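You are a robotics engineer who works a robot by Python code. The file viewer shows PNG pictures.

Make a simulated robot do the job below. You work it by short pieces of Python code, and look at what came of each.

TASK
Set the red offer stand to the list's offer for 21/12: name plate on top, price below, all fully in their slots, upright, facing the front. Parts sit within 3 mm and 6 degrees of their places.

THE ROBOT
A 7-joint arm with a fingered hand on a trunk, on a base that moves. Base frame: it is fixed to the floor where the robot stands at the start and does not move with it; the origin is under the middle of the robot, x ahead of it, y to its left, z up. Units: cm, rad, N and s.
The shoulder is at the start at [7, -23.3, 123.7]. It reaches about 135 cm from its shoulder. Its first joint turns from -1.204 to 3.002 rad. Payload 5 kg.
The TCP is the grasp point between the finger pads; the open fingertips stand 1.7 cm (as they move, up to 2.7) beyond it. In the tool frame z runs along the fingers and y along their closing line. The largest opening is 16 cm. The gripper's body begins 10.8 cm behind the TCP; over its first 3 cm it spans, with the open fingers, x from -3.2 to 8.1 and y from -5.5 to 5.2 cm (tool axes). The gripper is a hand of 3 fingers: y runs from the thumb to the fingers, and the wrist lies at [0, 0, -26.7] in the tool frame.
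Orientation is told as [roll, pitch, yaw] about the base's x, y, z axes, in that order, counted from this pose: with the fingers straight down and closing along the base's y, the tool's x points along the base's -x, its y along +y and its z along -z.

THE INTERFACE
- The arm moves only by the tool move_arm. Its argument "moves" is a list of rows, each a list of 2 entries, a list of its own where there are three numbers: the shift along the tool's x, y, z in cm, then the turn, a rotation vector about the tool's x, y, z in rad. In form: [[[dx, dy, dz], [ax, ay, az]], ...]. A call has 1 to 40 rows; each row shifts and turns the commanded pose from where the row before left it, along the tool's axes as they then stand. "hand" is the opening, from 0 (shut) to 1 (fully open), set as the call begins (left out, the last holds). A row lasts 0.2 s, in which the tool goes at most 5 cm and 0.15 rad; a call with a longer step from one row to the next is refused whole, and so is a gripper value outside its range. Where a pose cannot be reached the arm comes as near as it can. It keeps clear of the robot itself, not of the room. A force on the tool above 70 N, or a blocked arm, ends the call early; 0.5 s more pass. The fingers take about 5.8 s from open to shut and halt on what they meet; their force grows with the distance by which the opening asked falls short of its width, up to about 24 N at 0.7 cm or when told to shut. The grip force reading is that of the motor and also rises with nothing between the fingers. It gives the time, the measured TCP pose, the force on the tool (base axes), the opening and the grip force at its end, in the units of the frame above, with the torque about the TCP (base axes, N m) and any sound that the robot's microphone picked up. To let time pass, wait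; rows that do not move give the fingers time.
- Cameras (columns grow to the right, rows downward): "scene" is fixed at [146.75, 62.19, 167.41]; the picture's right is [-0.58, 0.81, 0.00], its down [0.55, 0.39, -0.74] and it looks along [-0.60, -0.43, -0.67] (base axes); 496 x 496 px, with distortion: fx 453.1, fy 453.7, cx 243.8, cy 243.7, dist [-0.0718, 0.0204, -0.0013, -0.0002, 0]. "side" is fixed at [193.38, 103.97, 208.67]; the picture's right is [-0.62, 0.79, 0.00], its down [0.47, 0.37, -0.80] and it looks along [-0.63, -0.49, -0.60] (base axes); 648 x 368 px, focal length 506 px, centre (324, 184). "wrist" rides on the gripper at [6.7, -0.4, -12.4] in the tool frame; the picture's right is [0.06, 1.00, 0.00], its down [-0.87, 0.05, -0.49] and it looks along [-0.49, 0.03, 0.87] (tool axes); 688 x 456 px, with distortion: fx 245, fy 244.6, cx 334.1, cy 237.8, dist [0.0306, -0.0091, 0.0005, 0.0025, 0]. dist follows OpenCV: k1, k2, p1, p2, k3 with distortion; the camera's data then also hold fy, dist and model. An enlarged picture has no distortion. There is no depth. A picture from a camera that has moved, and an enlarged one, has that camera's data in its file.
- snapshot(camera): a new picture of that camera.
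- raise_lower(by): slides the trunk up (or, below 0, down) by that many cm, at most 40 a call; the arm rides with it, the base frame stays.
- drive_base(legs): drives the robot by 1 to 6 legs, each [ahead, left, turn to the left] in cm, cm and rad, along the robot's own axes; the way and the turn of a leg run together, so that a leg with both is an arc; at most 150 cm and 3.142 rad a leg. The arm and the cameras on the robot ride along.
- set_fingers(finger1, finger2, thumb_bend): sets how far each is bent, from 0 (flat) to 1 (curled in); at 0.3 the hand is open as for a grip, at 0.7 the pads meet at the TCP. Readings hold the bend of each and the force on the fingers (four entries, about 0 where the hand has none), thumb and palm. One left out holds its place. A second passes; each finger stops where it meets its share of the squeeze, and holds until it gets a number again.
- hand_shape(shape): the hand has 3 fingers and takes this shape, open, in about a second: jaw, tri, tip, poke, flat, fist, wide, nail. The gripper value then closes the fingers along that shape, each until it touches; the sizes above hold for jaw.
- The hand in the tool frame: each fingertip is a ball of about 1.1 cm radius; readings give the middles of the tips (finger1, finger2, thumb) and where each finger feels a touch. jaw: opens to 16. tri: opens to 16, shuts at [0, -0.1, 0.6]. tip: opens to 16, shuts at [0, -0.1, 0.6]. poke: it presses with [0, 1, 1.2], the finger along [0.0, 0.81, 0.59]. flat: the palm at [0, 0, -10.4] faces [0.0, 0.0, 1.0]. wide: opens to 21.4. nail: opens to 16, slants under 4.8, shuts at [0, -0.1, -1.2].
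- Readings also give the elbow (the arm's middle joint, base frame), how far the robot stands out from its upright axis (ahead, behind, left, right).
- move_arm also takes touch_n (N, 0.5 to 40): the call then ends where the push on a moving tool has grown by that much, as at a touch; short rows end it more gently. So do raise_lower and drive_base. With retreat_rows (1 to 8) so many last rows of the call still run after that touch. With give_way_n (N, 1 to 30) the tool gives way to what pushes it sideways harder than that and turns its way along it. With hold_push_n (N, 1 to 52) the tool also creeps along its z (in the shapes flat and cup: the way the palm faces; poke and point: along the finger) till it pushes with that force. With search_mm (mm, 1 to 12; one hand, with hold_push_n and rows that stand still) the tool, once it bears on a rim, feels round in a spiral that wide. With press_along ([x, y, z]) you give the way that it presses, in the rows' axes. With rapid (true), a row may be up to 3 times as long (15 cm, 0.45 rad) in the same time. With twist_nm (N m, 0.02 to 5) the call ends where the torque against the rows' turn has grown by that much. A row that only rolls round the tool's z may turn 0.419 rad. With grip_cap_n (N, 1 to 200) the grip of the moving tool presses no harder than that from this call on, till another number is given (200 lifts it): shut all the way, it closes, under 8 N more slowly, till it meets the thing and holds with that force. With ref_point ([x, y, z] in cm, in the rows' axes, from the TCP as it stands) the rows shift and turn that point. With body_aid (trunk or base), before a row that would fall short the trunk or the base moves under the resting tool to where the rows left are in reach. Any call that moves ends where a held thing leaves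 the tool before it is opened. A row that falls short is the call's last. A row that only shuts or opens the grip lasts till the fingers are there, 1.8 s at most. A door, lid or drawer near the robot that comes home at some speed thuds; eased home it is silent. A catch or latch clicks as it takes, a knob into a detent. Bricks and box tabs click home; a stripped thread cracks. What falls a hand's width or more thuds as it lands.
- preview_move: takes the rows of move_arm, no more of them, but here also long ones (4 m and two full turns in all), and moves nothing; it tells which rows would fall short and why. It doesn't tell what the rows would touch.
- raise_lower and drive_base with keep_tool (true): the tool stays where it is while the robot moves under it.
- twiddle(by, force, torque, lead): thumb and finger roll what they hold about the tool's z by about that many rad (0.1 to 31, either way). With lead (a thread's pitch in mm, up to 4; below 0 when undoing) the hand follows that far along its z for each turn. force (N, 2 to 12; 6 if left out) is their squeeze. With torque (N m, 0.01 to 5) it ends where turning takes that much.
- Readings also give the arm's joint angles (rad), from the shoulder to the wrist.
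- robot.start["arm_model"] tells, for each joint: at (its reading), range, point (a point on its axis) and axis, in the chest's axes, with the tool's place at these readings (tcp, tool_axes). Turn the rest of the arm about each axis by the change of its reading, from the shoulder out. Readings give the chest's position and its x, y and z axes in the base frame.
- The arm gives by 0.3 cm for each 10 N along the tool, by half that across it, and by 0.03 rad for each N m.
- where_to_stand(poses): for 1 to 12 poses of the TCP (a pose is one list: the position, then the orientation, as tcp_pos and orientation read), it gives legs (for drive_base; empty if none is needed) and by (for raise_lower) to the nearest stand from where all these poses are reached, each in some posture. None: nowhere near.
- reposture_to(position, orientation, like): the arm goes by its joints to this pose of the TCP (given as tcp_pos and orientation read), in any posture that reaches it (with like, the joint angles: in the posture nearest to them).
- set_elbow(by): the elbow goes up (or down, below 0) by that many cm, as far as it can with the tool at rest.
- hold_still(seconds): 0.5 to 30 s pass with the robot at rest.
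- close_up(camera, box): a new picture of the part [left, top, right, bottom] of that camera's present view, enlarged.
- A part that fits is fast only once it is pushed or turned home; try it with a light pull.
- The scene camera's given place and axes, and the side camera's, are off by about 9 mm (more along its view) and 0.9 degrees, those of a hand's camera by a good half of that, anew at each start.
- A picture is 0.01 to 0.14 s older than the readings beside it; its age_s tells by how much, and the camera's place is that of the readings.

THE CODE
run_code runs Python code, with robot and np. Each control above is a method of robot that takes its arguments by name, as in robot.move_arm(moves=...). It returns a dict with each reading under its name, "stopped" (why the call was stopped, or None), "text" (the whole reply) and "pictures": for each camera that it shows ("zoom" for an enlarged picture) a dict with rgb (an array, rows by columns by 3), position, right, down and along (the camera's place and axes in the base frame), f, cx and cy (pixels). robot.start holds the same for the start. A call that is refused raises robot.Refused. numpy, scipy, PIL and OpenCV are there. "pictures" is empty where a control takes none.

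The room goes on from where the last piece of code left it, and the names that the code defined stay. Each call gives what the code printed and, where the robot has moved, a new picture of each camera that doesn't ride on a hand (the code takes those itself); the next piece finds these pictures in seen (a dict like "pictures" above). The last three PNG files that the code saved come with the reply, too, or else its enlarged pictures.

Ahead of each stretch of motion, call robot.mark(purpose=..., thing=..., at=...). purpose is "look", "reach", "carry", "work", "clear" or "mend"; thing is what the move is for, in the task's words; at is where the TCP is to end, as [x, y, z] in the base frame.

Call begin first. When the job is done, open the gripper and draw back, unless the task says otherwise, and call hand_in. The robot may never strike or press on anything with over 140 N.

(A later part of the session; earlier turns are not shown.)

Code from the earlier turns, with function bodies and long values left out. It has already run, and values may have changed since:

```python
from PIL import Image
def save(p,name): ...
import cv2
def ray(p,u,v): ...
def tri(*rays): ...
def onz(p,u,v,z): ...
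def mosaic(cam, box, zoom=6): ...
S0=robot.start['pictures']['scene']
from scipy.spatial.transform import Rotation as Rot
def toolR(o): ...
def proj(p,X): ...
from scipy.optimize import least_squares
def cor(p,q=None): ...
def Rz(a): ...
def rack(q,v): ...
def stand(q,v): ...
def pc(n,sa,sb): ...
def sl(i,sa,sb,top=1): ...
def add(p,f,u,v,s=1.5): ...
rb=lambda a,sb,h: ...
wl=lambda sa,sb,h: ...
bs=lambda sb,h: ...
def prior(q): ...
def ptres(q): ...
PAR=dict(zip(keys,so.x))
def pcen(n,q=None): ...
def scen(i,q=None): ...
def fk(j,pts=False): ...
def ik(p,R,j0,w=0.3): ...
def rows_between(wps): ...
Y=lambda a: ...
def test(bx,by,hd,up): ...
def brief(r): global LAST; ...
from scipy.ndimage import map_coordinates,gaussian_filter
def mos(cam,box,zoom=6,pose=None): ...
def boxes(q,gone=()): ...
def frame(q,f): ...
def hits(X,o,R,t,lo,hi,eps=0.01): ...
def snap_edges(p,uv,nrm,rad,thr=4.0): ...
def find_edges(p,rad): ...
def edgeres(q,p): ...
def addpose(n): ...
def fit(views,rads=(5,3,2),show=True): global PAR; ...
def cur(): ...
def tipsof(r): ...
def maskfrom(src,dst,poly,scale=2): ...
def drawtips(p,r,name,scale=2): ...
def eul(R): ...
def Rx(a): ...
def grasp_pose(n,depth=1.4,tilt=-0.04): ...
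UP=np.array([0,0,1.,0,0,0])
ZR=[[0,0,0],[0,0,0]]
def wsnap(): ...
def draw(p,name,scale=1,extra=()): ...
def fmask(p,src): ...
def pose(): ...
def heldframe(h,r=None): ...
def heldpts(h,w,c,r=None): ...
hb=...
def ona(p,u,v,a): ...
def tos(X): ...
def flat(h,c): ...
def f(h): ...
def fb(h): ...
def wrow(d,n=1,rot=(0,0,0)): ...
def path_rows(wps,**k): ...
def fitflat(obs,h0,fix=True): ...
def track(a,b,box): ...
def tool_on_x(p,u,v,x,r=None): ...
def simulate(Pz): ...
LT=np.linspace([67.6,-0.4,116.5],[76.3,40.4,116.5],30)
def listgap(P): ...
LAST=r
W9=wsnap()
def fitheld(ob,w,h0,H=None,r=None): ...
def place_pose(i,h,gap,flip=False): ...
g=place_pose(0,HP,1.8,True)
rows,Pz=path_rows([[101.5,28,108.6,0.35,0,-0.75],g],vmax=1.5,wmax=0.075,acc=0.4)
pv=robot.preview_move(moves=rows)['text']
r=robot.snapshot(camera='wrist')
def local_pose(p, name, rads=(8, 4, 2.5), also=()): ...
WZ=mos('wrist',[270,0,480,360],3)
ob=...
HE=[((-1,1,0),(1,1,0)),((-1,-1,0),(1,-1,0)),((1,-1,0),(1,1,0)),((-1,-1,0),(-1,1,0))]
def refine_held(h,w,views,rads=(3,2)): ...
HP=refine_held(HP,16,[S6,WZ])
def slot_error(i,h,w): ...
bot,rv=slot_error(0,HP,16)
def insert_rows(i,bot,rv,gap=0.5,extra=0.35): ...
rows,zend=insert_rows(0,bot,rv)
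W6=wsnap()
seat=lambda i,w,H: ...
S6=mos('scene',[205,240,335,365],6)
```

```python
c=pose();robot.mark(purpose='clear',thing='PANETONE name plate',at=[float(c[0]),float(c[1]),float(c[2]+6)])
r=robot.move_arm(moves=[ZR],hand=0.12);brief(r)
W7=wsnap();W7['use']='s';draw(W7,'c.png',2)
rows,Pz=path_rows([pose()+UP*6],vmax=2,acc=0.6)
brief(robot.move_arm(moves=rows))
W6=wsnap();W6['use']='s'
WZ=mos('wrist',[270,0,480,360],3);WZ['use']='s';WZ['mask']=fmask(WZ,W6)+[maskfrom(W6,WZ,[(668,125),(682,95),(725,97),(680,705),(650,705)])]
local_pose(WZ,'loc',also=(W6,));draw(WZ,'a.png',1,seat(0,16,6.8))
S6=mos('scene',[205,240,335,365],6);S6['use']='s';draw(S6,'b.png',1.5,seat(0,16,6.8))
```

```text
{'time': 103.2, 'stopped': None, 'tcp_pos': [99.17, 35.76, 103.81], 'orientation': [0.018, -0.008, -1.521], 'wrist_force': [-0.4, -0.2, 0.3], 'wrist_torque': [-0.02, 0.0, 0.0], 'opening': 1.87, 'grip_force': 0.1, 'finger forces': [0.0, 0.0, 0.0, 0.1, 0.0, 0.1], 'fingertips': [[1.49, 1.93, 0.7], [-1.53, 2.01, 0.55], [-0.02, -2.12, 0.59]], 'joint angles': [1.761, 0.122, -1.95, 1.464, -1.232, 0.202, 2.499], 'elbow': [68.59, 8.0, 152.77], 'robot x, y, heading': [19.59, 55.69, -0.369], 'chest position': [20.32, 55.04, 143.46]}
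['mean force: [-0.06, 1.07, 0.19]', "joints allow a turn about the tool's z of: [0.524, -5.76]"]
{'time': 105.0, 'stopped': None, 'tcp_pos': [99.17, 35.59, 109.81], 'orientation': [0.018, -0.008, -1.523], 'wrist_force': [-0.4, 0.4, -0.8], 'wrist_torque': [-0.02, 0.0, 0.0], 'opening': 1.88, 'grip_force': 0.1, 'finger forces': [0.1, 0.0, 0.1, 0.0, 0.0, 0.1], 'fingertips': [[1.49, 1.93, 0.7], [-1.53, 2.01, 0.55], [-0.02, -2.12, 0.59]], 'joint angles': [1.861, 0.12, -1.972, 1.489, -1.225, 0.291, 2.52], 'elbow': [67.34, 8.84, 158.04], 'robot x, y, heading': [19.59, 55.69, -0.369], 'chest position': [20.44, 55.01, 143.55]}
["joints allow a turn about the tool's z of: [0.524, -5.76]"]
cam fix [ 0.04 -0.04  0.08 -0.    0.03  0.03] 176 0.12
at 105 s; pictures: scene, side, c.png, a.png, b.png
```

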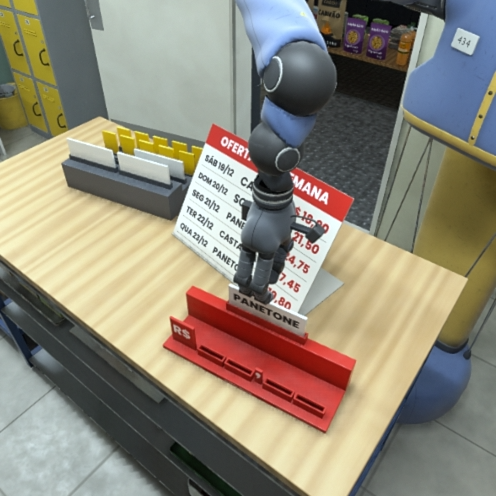

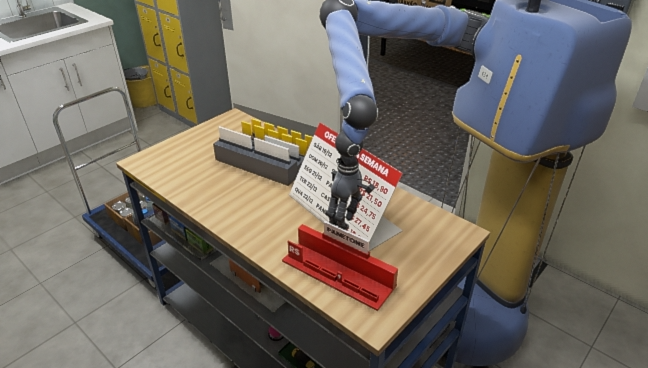

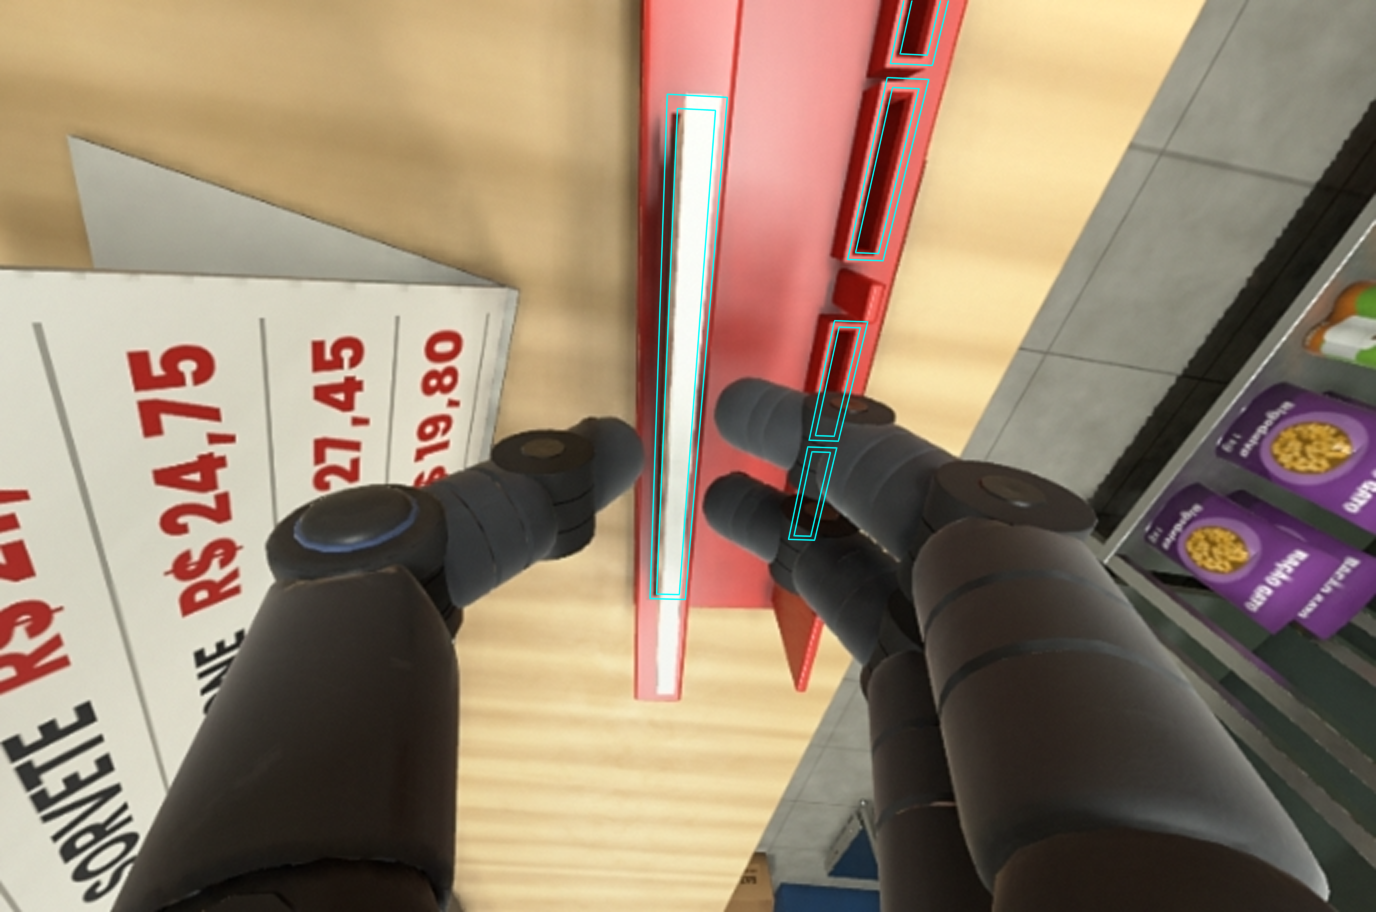

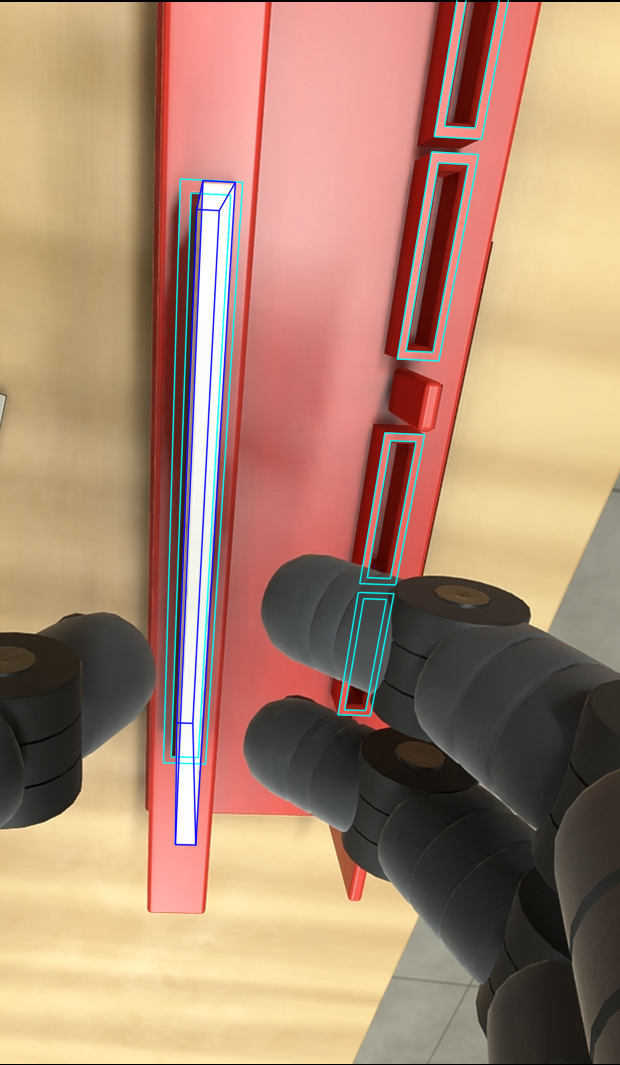

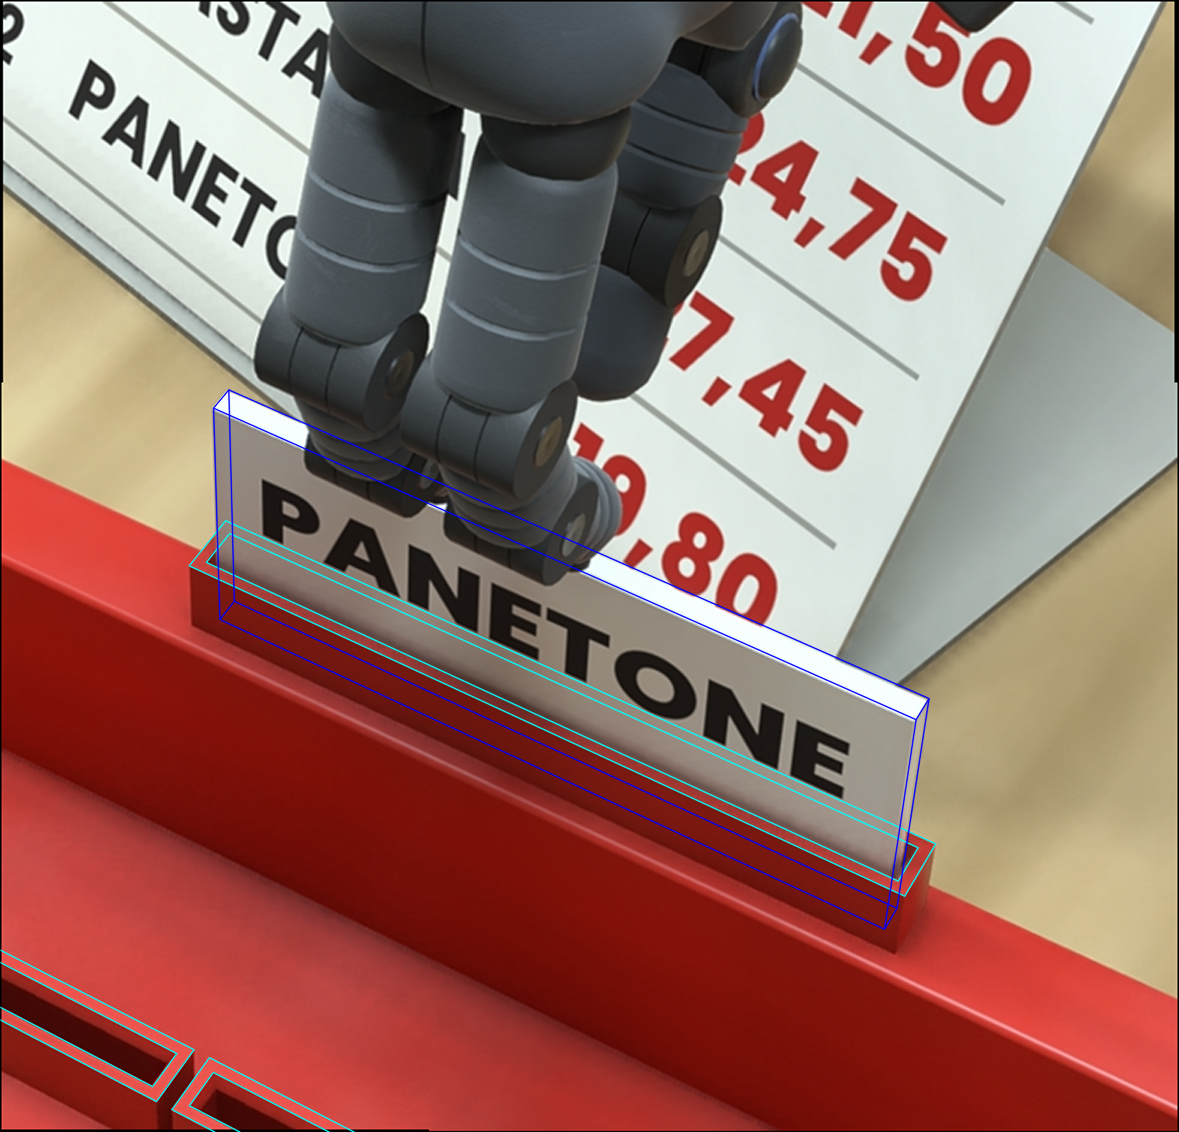

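```python
GONE=['PAN']
def go_over(n,via,hover=6.0):
    g=grasp_pose(n,2.2,-0.03)
    rows,Pz=path_rows(via+[g+UP*hover],vmax=4.6,wmax=0.14,acc=1.2)
    pv=robot.preview_move(moves=rows+[[[0,0,hover],[0,0,0]]])['text'];print(len(rows),pv)
    print('gap to list',min(listgap(P) for j,P,e in simulate(Pz)).round(1),np.linalg.norm(Pz[:,None,:2]-LT[None,:,:2],axis=2).min().round(1))
    if not pv.startswith('every'): return False
    robot.mark(purpose='reach',thing=f'price digit {n}',at=[float(v) for v in g[:3]])
    brief(robot.move_arm(moves=rows));return True
MOUNT=np.array([6.7,-0.4,-12.4])
def look_rack():
    global WQ,WZ
    WQ=wsnap();WQ['use']='r';WQ['gone']=tuple(GONE)
    WZ=mos('wrist',[170,0,600,340],2);WZ['use']='r';WZ['gone']=tuple(GONE);WZ['mask']=fmask(WZ,WQ)
    local_pose(WZ,'loc',also=(WQ,));draw(WQ,'a.png',2)
    p=pose();est=WZ['position']+np.array([PAR[f'loc{i}'] for i in range(3)])-cur()[1]@MOUNT
    print('tcp read',p[:3],'by camera',est);p[:3]=est;return p
yr=PAR['ryaw']-np.pi/2
if go_over('2',[[93,8,112,0.02,0,-1.48],[79,-14,112,0.03,0,yr],[62,-21.3,109.5,0.03,0,yr]]): est=look_rack()
```

```text
21 every row is in reach
fingertips at the last pose, as now bent (base frame): [[58.9, -20.0, 97.3], [59.3, -23.0, 97.4], [55.1, -22.1, 97.4]]
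gap to list 28.1 17.7
{'time': 110.3, 'stopped': None, 'tcp_pos': [57.0, -21.67, 103.96], 'orientation': [0.024, -0.001, -1.425], 'wrist_force': [-0.1, -0.3, 1.0], 'wrist_torque': [0.03, 0.03, 0.02], 'opening': 1.9, 'grip_force': 0.0, 'finger forces': [0.0, 0.0, 0.0, 0.0, 0.1, 0.1], 'fingertips': [[1.49, 1.93, 0.7], [-1.53, 2.01, 0.55], [-0.02, -2.12, 0.59]], 'joint angles': [2.114, 1.285, -2.313, 1.906, -1.295, 0.059, 1.634], 'elbow': [14.77, -24.47, 150.8], 'robot x, y, heading': [19.59, 55.69, -0.369], 'chest position': [19.67, 54.52, 143.48]}
["joints allow a turn about the tool's z of: [1.396, -4.538]"]
cam fix [-0.12  0.03 -0.14  0.1  -0.08  0.21] 388 0.34
tcp read [ 57.   -21.67 103.96] by camera [ 56.92 -21.77 103.9 ]
at 110 s; pictures: scene, side, a.png
```

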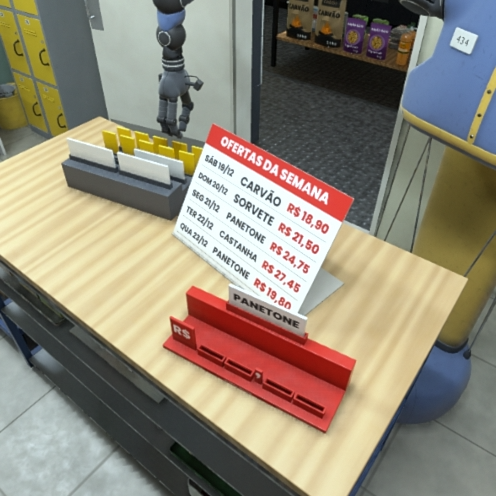

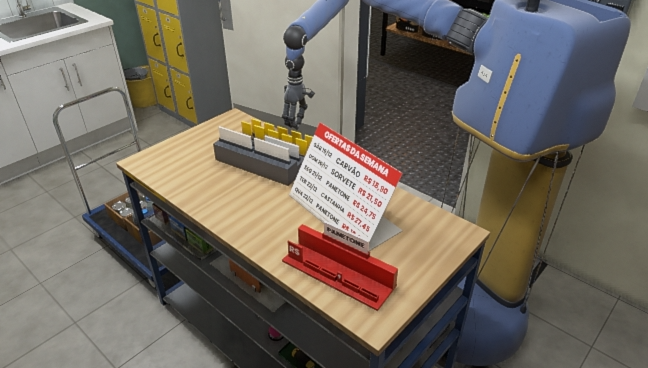

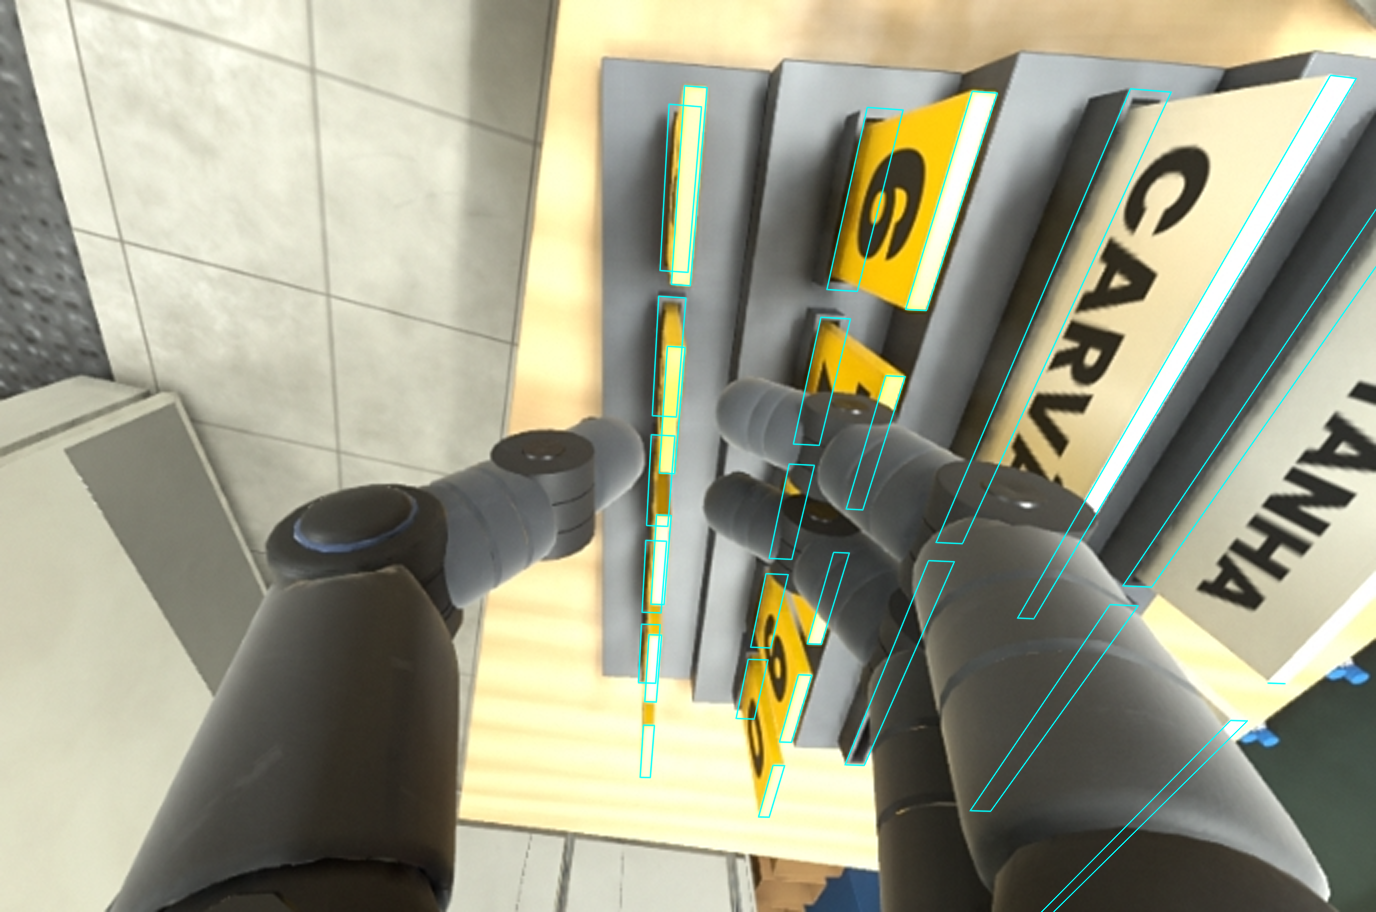

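```python
def take(n,est):
    g=grasp_pose(n,2.2,-0.03)
    rows,Pz=path_rows([g+UP*4,g],vmax=1.6,acc=0.5,start=(est+pose())/2)
    r=robot.move_arm(moves=rows);brief(r)
    if r['stopped'] or max(r['finger forces'])>0.4: print('CONTACT');return False
    r=robot.move_arm(moves=[ZR],hand=0,grip_cap_n=18);brief(r)
    global WG
    WG=wsnap();WG['use']='r';WG['gone']=tuple(GONE);draw(WG,'a.png',2)
    f=r['finger forces'];return f[0]>4 and f[1]>4 and f[4]>10
ok=take('2',est);print(ok)
```

```text
{'time': 112.2, 'stopped': None, 'tcp_pos': [56.97, -22.09, 97.87], 'orientation': [0.034, -0.003, -1.424], 'wrist_force': [-0.8, -0.1, -0.4], 'wrist_torque': [0.03, -0.03, -0.01], 'opening': 1.9, 'grip_force': 0.1, 'finger forces': [0.0, 0.0, 0.0, 0.0, 0.0, 0.1], 'fingertips': [[1.49, 1.93, 0.7], [-1.53, 2.01, 0.55], [-0.02, -2.12, 0.59]], 'joint angles': [1.913, 1.297, -2.203, 1.871, -1.222, -0.012, 1.6], 'elbow': [15.39, -24.73, 147.34], 'robot x, y, heading': [19.59, 55.69, -0.369], 'chest position': [19.67, 54.53, 143.48]}
["joints allow a turn about the tool's z of: [1.396, -4.538]"]
{'time': 113.7, 'stopped': None, 'tcp_pos': [57.0, -22.11, 97.88], 'orientation': [0.034, -0.003, -1.424], 'wrist_force': [0.9, 0.2, -0.1], 'wrist_torque': [-0.01, 0.0, 0.03], 'opening': 0.27, 'grip_force': 18.3, 'finger forces': [7.8, 7.9, 0.0, 0.1, 15.6, 0.1], 'fingertips': [[1.47, 1.09, 0.62], [-1.52, 1.07, 0.58], [-0.04, -1.27, 0.48]], 'joint angles': [1.913, 1.297, -2.203, 1.871, -1.222, -0.012, 1.6], 'elbow': [15.39, -24.73, 147.34], 'robot x, y, heading': [19.59, 55.69, -0.369], 'chest position': [19.68, 54.51, 143.48]}
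['mean force: [0.19, 0.11, 0.18]', 'touch: [[1.53, 0.22, 0.58], [-1.46, 0.29, 0.63], [-0.03, -0.41, 0.53]]', "joints allow a turn about the tool's z of: [1.396, -4.538]"]
True
at 114 s; pictures: scene, side, a.png
```

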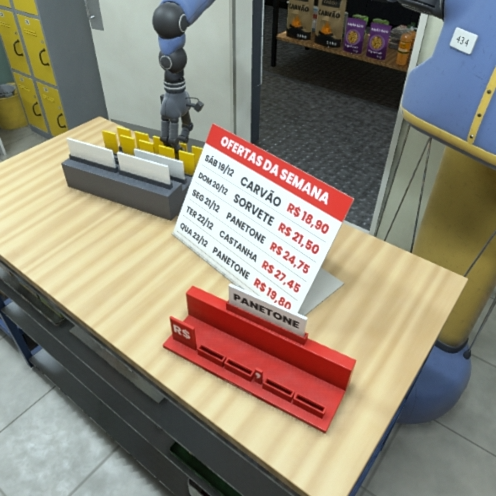

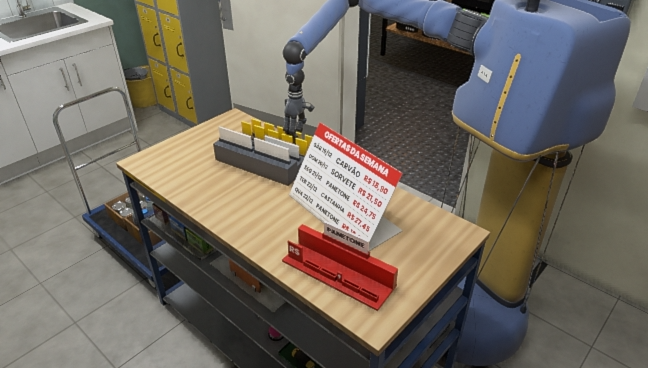

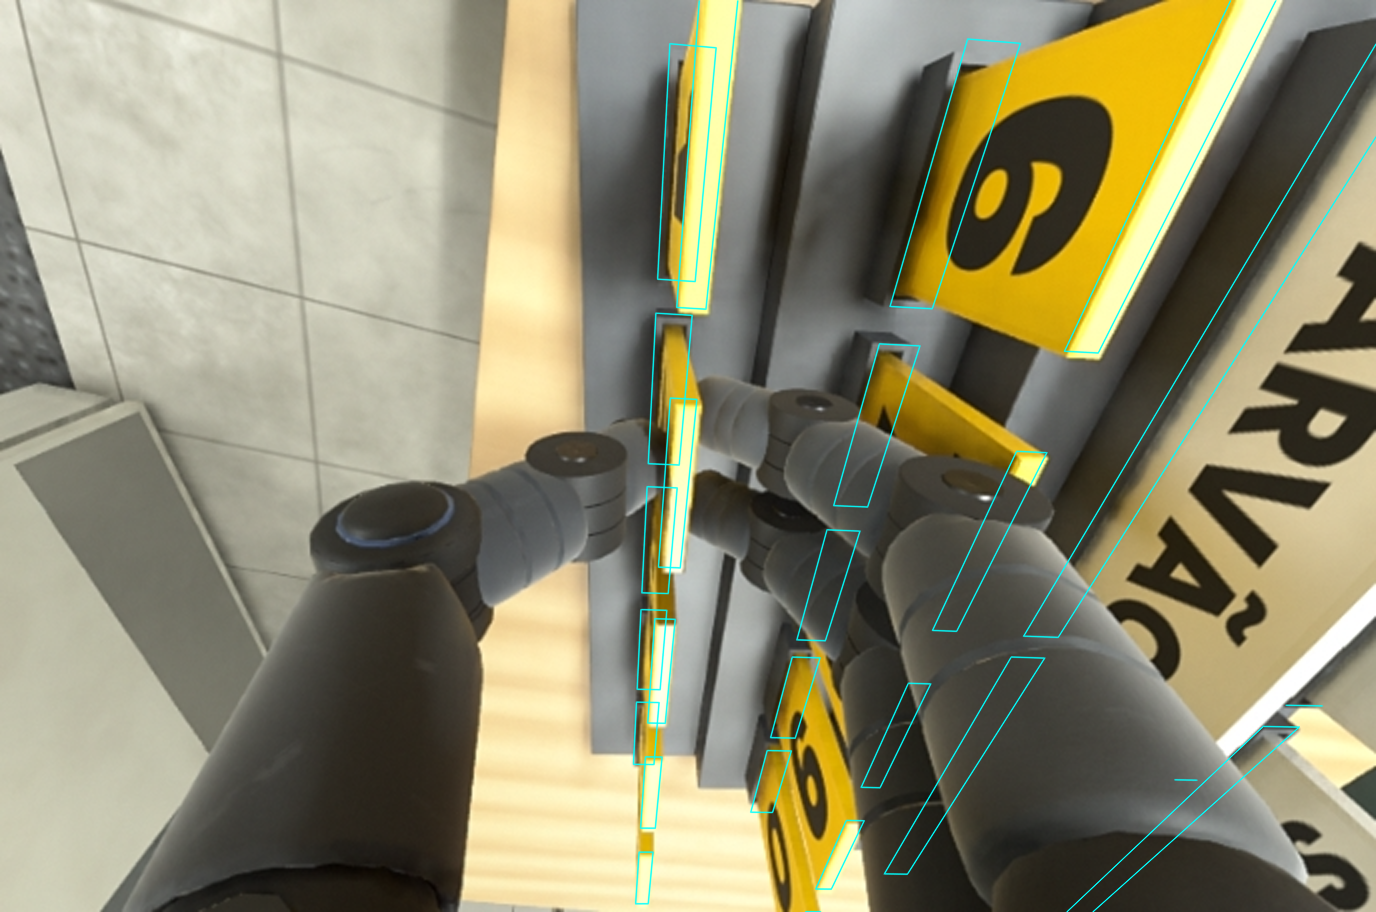

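```python
def lift(n,i,z=110.5):
    b=scen(i);robot.mark(purpose='carry',thing=f'price digit {n}',at=[float(b[0]),float(b[1]),float(b[2]+4.9)])
    g=pose();g[2]=z;rows,Pz=path_rows([g],vmax=2.2,acc=0.45)
    pv=robot.preview_move(moves=rows)['text']
    if not pv.startswith('every'): print(pv);return False
    brief(robot.move_arm(moves=rows));GONE.append(n)
    global WL
    WL=wsnap();WL['use']='';return LAST['stopped'] is None
lift('2',1);draw(WL,'a.png',2)
B=mos('scene',[135,70,218,160],6);B['use']='r';B['gone']=tuple(GONE);Image.fromarray(B['rgb']).resize((B['rgb'].shape[1]*2,B['rgb'].shape[0]*2),Image.BICUBIC).save('b.png')
```

```text
{'time': 116.2, 'stopped': None, 'tcp_pos': [57.35, -22.12, 110.34], 'orientation': [0.034, -0.003, -1.424], 'wrist_force': [0.0, 0.0, 0.1], 'wrist_torque': [-0.03, 0.02, 0.01], 'opening': 0.21, 'grip_force': 17.9, 'finger forces': [7.8, 7.9, 0.0, 0.1, 16.0, 0.1], 'fingertips': [[1.47, 1.09, 0.62], [-1.52, 1.07, 0.58], [-0.04, -1.27, 0.48]], 'joint angles': [2.079, 1.319, -2.11, 1.908, -1.452, 0.089, 1.62], 'elbow': [13.17, -24.34, 150.21], 'robot x, y, heading': [19.59, 55.69, -0.369], 'chest position': [19.67, 54.52, 143.5]}
['touch: [[1.48, 0.32, 0.53], [-1.56, 0.26, 0.58], [-0.01, -0.33, 0.51]]', "joints allow a turn about the tool's z of: [1.396, -4.538]"]
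at 116 s; pictures: scene, side, a.png, b.png
```

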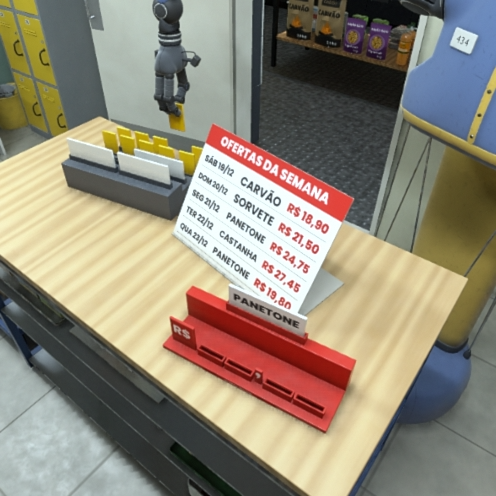

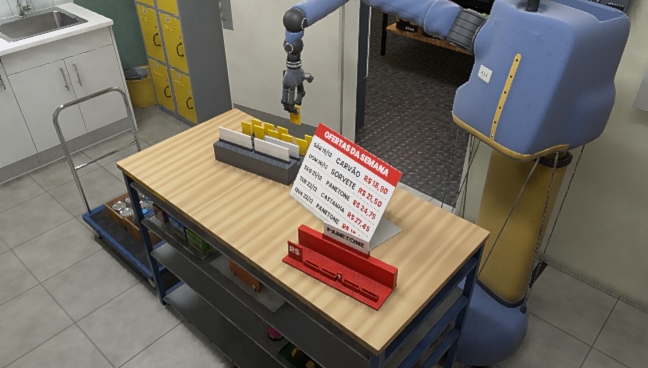

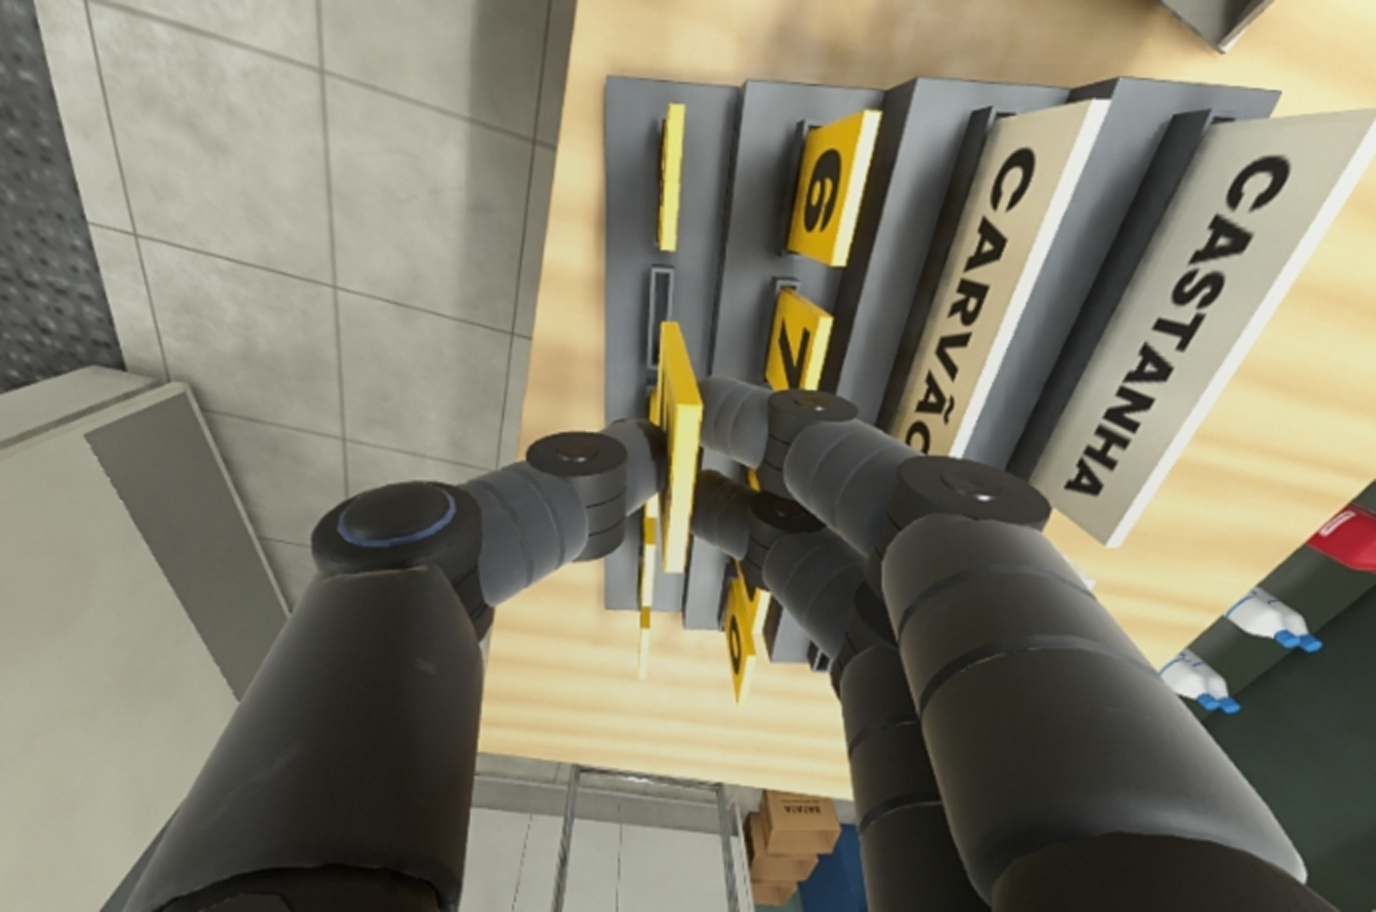

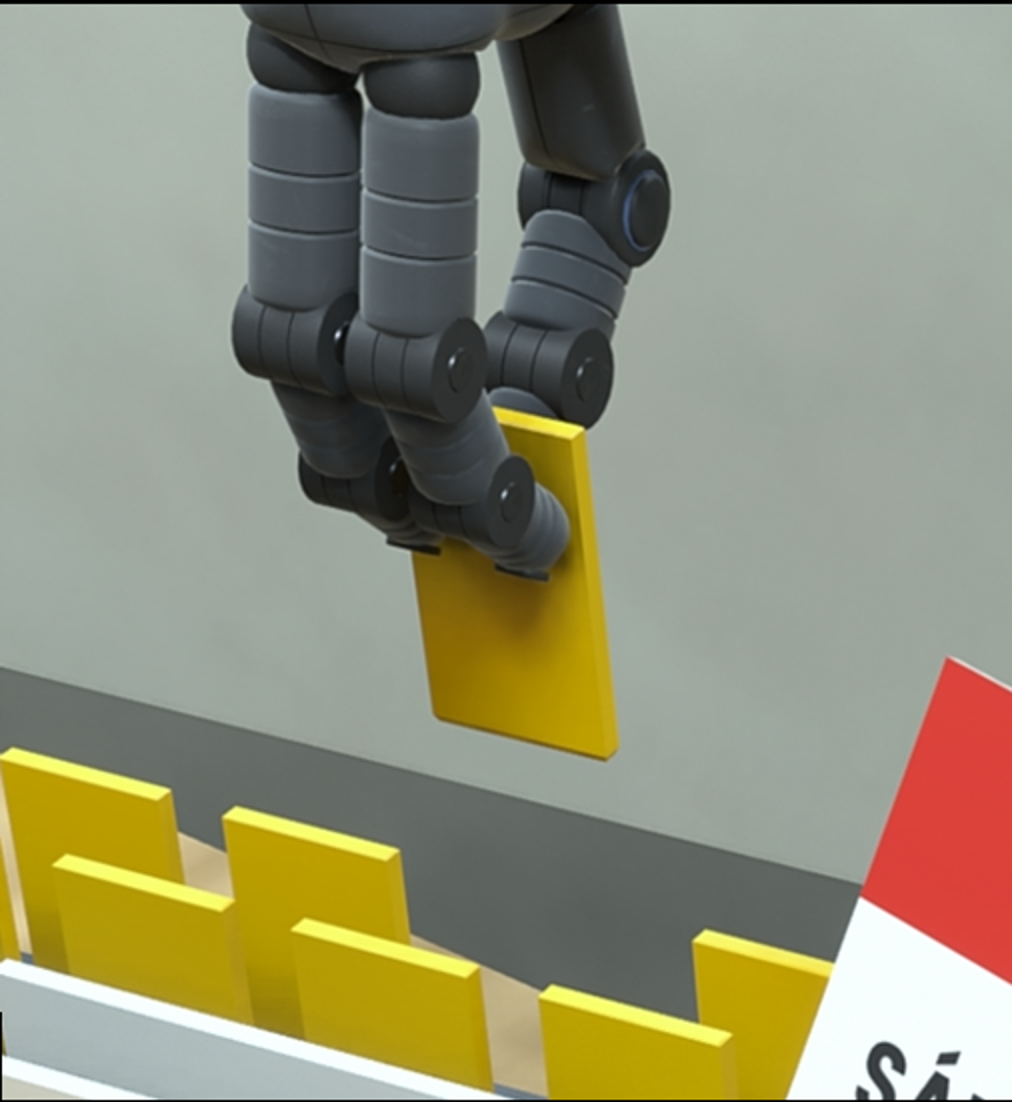

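```python
def camread(W):
    return {'tcp_pos':W['position']-toolR(LAST['orientation'])@MOUNT,'orientation':LAST['orientation']}
HD=fitheld([(WL,(1,-1,0),674/2,404/2,.5),(WL,(1,1,0),702/2,405/2,.5),(WL,(-1,-1,0),662/2,571/2,.5),(WL,(-1,1,0),685/2,572/2,.5),(WL,(1,-1,.98),661/2,322/2,.7),(WL,(1,1,.98),677/2,323/2,.7),
 (B,(1,-1,0),584/2,428/2,2),(B,(1,1,0),570/2,439/2,2),(B,(1,-1,.98),619/2,746/2,2),(B,(-1,1,.98),433/2,712/2,2)],5,[0,0,-1.6,.04,0,0,8.5],r=camread(WL))
def carry(i,h,via,gap=1.8):
    g=place_pose(i,h,gap);print(g);c=pose()
    wps=via+[[g[0]-0.2,g[1]-4,110.0,g[3],g[4],g[5]-0.12],[g[0],g[1],106.5,g[3],g[4],g[5]],g]
    for vm in np.arange(3.0,4.7,0.1):
        rows,Pz=path_rows(wps,vmax=vm,wmax=vm*0.036,acc=0.7)
        if len(rows)<=40: break
    pv=robot.preview_move(moves=rows)['text'];print(len(rows),vm,pv)
    print('gap to list',min(listgap(P) for j,P,e in simulate(Pz)).round(1),np.linalg.norm(Pz[:,None,:2]-LT[None,:,:2],axis=2).min().round(1))
    return rows,Pz,pv.startswith('every')
c=pose()
rows,Pz,ok=carry(1,HD,[[66,-20.5,114,c[3],0,c[5]+0.3],[78,-15.5,115.3,c[3],0,c[5]+0.85],[97,2,113,c[3],0,0.5]])
print(Pz[::2])
```

```text
[0.035, 0.091, -1.769, 0.06, 0.004, -0.002, 8.502] [ 0.9  -0.76 -1.01 -0.8   0.54  0.27 -1.06 -0.48 -0.7  -1.39 -0.73 -1.53 -3.29 -1.36 -3.19 -1.42 -3.1  -0.62 -3.26 -0.14]
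[107.61  28.91 102.14   0.06  -0.     1.64]
35 3.0 every row is in reach
fingertips at the last pose, as now bent (base frame): [[106.3, 27.2, 101.6], [106.1, 30.2, 101.6], [108.5, 28.9, 101.6]]
gap to list 31.5 18.2
[[ 57.35 -22.12 110.34   0.03  -0.    -1.42]
 [ 59.16 -21.88 111.29   0.03  -0.    -1.37]
 [ 63.45 -21.1  113.28   0.03  -0.    -1.22]
 [ 68.74 -19.69 114.45   0.03   0.    -1.01]
 [ 73.41 -17.85 115.05   0.03   0.    -0.8 ]
 [ 77.72 -15.66 115.3    0.03   0.    -0.59]
 [ 81.91 -13.01 115.17   0.03   0.    -0.38]
 [ 86.02  -9.87 114.79   0.03   0.    -0.16]
 [ 89.93  -6.34 114.26   0.03   0.     0.05]
 [ 93.5   -2.53 113.66   0.03   0.     0.26]
 [ 96.6    1.43 113.08   0.03   0.     0.47]
 [ 99.32   5.52 112.62   0.04  -0.     0.68]
 [101.93   9.87 112.25   0.04  -0.     0.89]
 [104.3   14.5  111.82   0.05  -0.     1.1 ]
 [106.28  19.5  111.17   0.06  -0.     1.32]
 [107.42  25.03 109.96   0.06  -0.     1.52]
 [107.61  28.91 106.25   0.06  -0.     1.64]
 [107.61  28.91 102.82   0.06  -0.     1.64]]
at 116 s; pictures: scene, side
```

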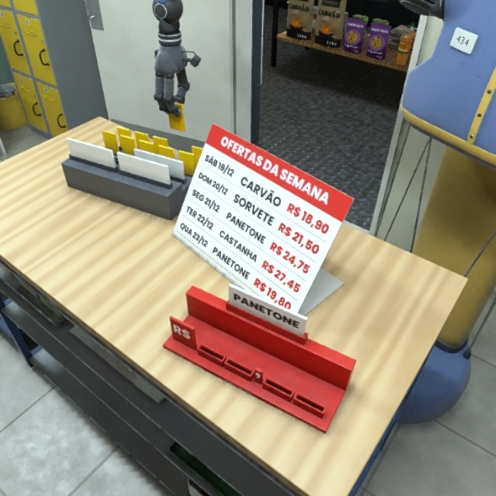

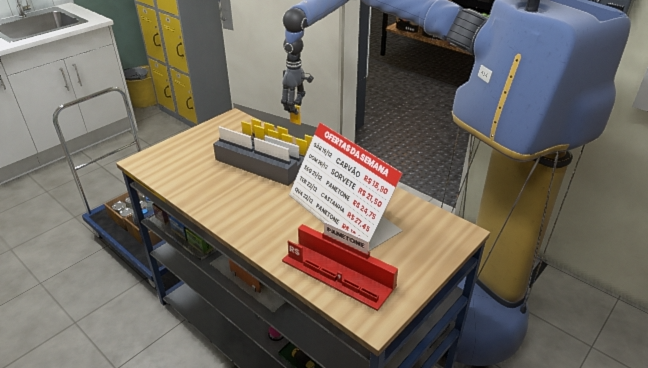

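```python
brief(robot.move_arm(moves=rows))
def look_slot(i,h):
    global W6,WZ,S6
    W6=wsnap();W6['use']='s'
    WZ=mos('wrist',[250,0,560,330],3);WZ['use']='s'
    u,v=proj(cor(S0),scen(i)+[0,0,4])[0];S6=mos('scene',[u-41,v-48,u+41,v+40],6);S6['use']='s'
    e=[(heldframe(h,camread(W6)),[-2.5,-.3,0],[2.5,.3,h[6]],'held')]
    draw(WZ,'a.png',1,e+seat(0,16,6.8));draw(S6,'b.png',2,e)
look_slot(1,HD)
```

```text
{'time': 123.6, 'stopped': None, 'tcp_pos': [107.29, 28.91, 102.22], 'orientation': [0.065, -0.006, 1.638], 'wrist_force': [-0.5, 0.7, -0.8], 'wrist_torque': [-0.05, 0.0, 0.0], 'opening': 0.18, 'grip_force': 18.2, 'finger forces': [8.3, 8.2, 0.1, 0.1, 16.5, 0.0], 'fingertips': [[1.53, 0.98, 0.64], [-1.52, 1.07, 0.58], [-0.04, -1.27, 0.48]], 'joint angles': [1.808, -0.014, -2.234, 1.119, -1.1, 0.538, -0.845], 'elbow': [70.38, 15.12, 154.34], 'robot x, y, heading': [19.59, 55.69, -0.369], 'chest position': [20.16, 55.2, 143.42]}
['touch: [[1.47, 0.17, 0.64], [-1.52, 0.36, 0.62], [-0.05, -0.32, 0.52]]', "joints allow a turn about the tool's z of: [4.014, -2.443]"]
at 124 s; pictures: scene, side, a.png, b.png
```

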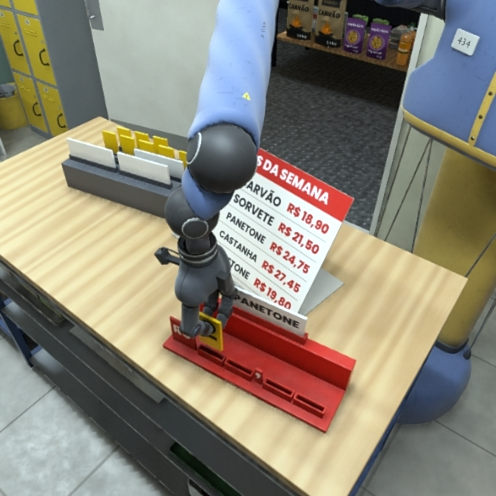

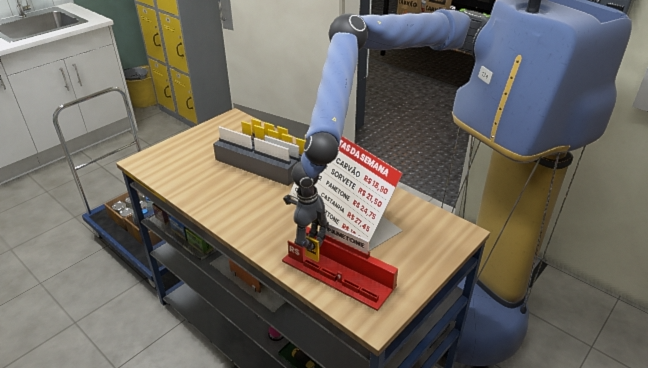

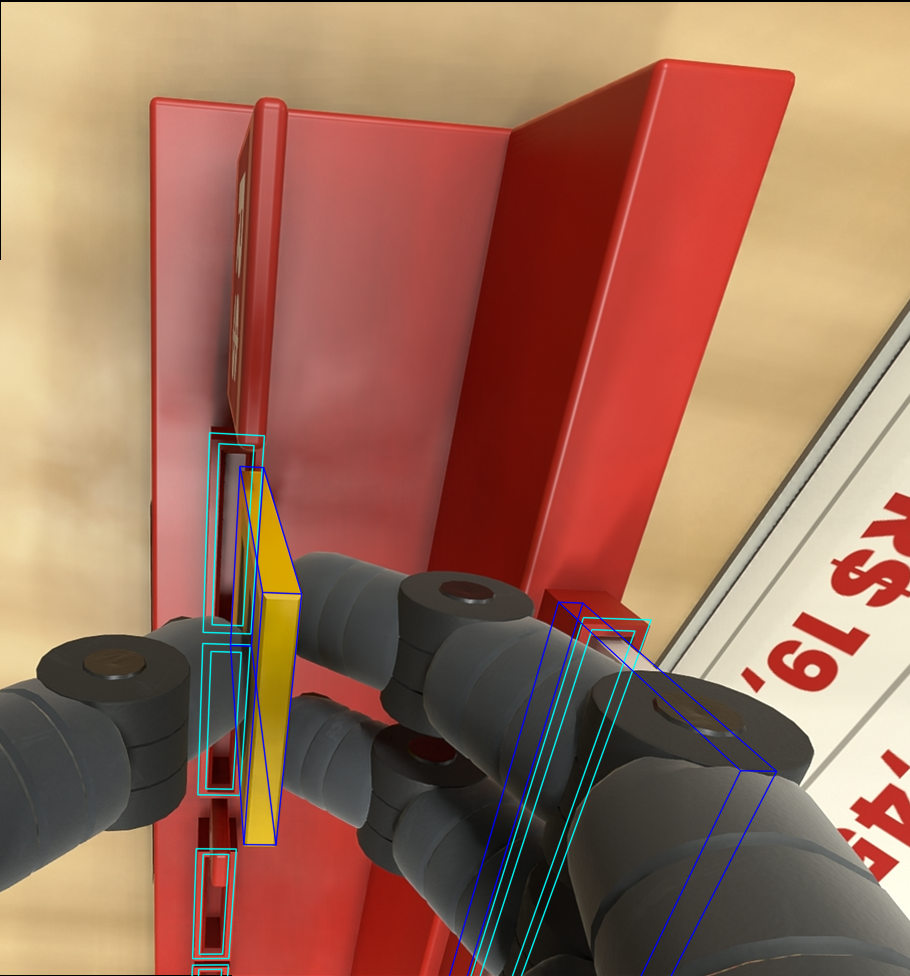

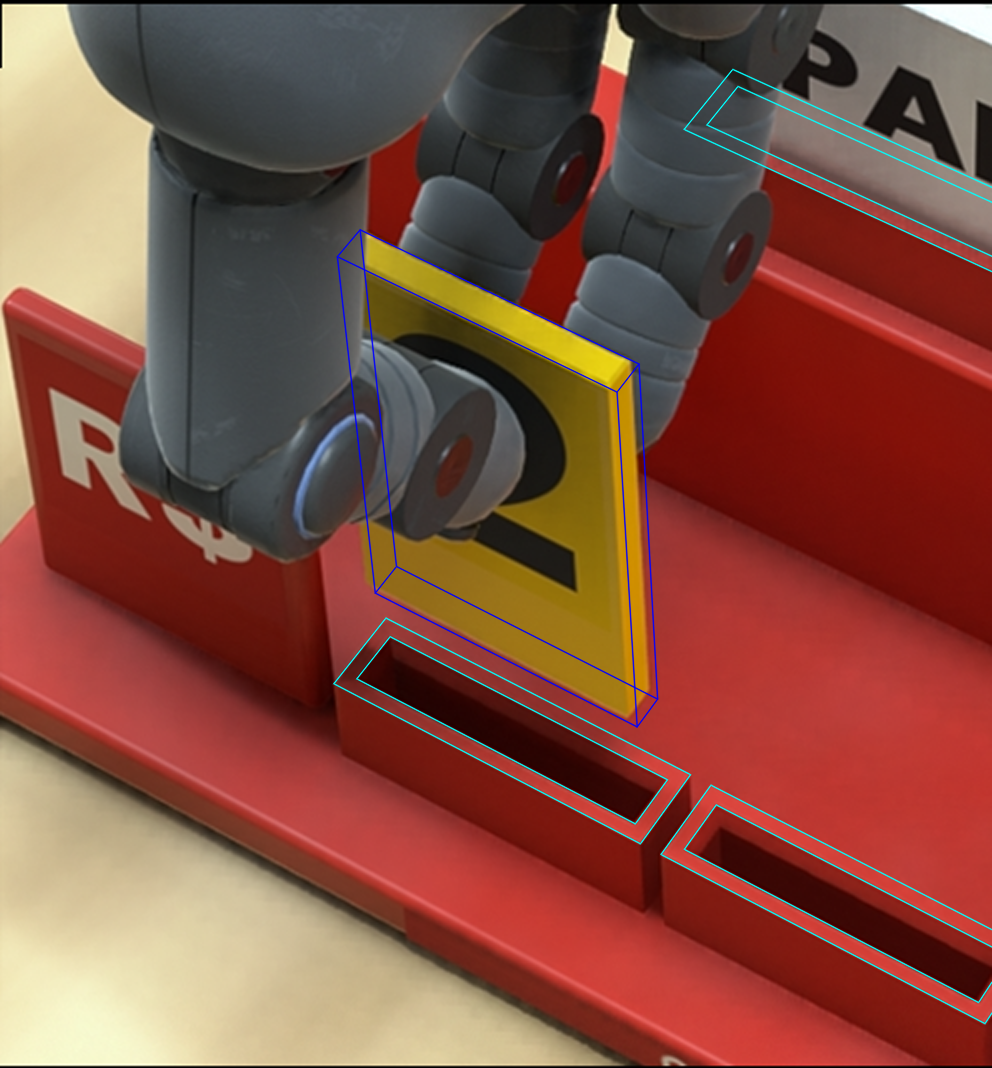

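```python
def hull(p,X,grow=0):
    uv=proj(cor(p),X);uv=np.concatenate([uv+grow*np.array([np.cos(a),np.sin(a)]) for a in np.arange(8)*np.pi/4]);return cv2.convexHull(uv.astype(np.float32))[:,0]
CORN=[(i,j,k) for i in (-1,1) for j in (-1,1) for k in (0,1)]
def handmask(p,r):
    p0=np.array(r['tcp_pos']);Rt=toolR(r['orientation']);out=[];c=cor(p)
    sph=np.array([[np.cos(a)*np.cos(b),np.sin(a)*np.cos(b),np.sin(b)] for a in np.arange(8)*np.pi/4 for b in (-1.57,-.8,0,.8,1.57)])
    ch=[[((x,1.1,.6),1.35),((x,3.1,-1.4),1.7),((x,4.9,-5.1),1.85),((x,3.6,-10.4),1.6)] for x in (-1.5,1.5)]+[[((0,-1.2,.45),1.55),((0,-2.7,-1.8),1.8),((0,-5.3,-5.0),2.1),((0,-3.6,-10.4),1.9)]]
    for cc in ch:
        for (a,ra),(b,rb) in zip(cc[:-1],cc[1:]): out.append(hull(p,np.r_[a+ra*sph,b+rb*sph]@Rt.T+p0))
    return out
WM=[[(290,555),(320,545),(400,562),(480,562),(540,595),(540,620),(610,662),(720,675),(820,740),(910,850),(910,976),(490,976),(380,860),(280,790)],[(0,700),(40,640),(150,618),(200,608),(245,615),(240,745),(195,780),(185,830),(110,840),(0,900)]]
def measure(i,h,placed=()):
    cr=camread(W6)
    occ=[hull(WZ,heldpts(h,5,CORN,cr),5),hull(WZ,stand(PAR,[(a,b,z) for a in (7.5,8.15) for b in (-16.9,-11.2) for z in (1.2,8.3)]),2)] if i<3 else [hull(WZ,heldpts(h,5,CORN,cr),5)]
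    WZ['mask']=WM+occ
    for k in placed:
        (R,t),lo,hi,_=seat(k,5,8.5)[0];X=(np.array(CORN)*[2.5,.3,8.5])@R.T+t
        if ((X-WZ['position'])@WZ['along']).min()>2: WZ['mask'].append(hull(WZ,X,5))
    local_pose(WZ,'loc',rads=(6,4,2.5),also=(W6,))
    R,t=heldframe(h,cr);t=t+[PAR[f'loc{k}'] for k in range(3)];p0,Rt=cur();h=np.r_[Rt.T@(t-p0),h[3:]]
    S6['hmask']=handmask(S6,cr);WZ['hmask']=[]
    h=refine_held(h,5,[S6,WZ],rads=(5,3,2))
    bot,rv=slot_error(i,h,5)
    draw(WZ,'a.png',1,hb(h,5));draw(S6,'b.png',2,hb(h,5))
    return h,bot,rv
HD[6]=8.5
h2,bot,rv=measure(1,HD)
```

```text
cam fix [ 0.06 -0.16  0.03 -0.02 -0.02 -0.1 ] 130 0.17
held [0.239, -0.004, -1.792, 0.061, -0.002, 0.002, 8.5] 201 0.23
bottom - slot (stand axes) [-0.25 -0.12  1.9 ] turn needed [-0.0081, -0.0037, 0.004]
at 124 s; pictures: a.png, b.png
```

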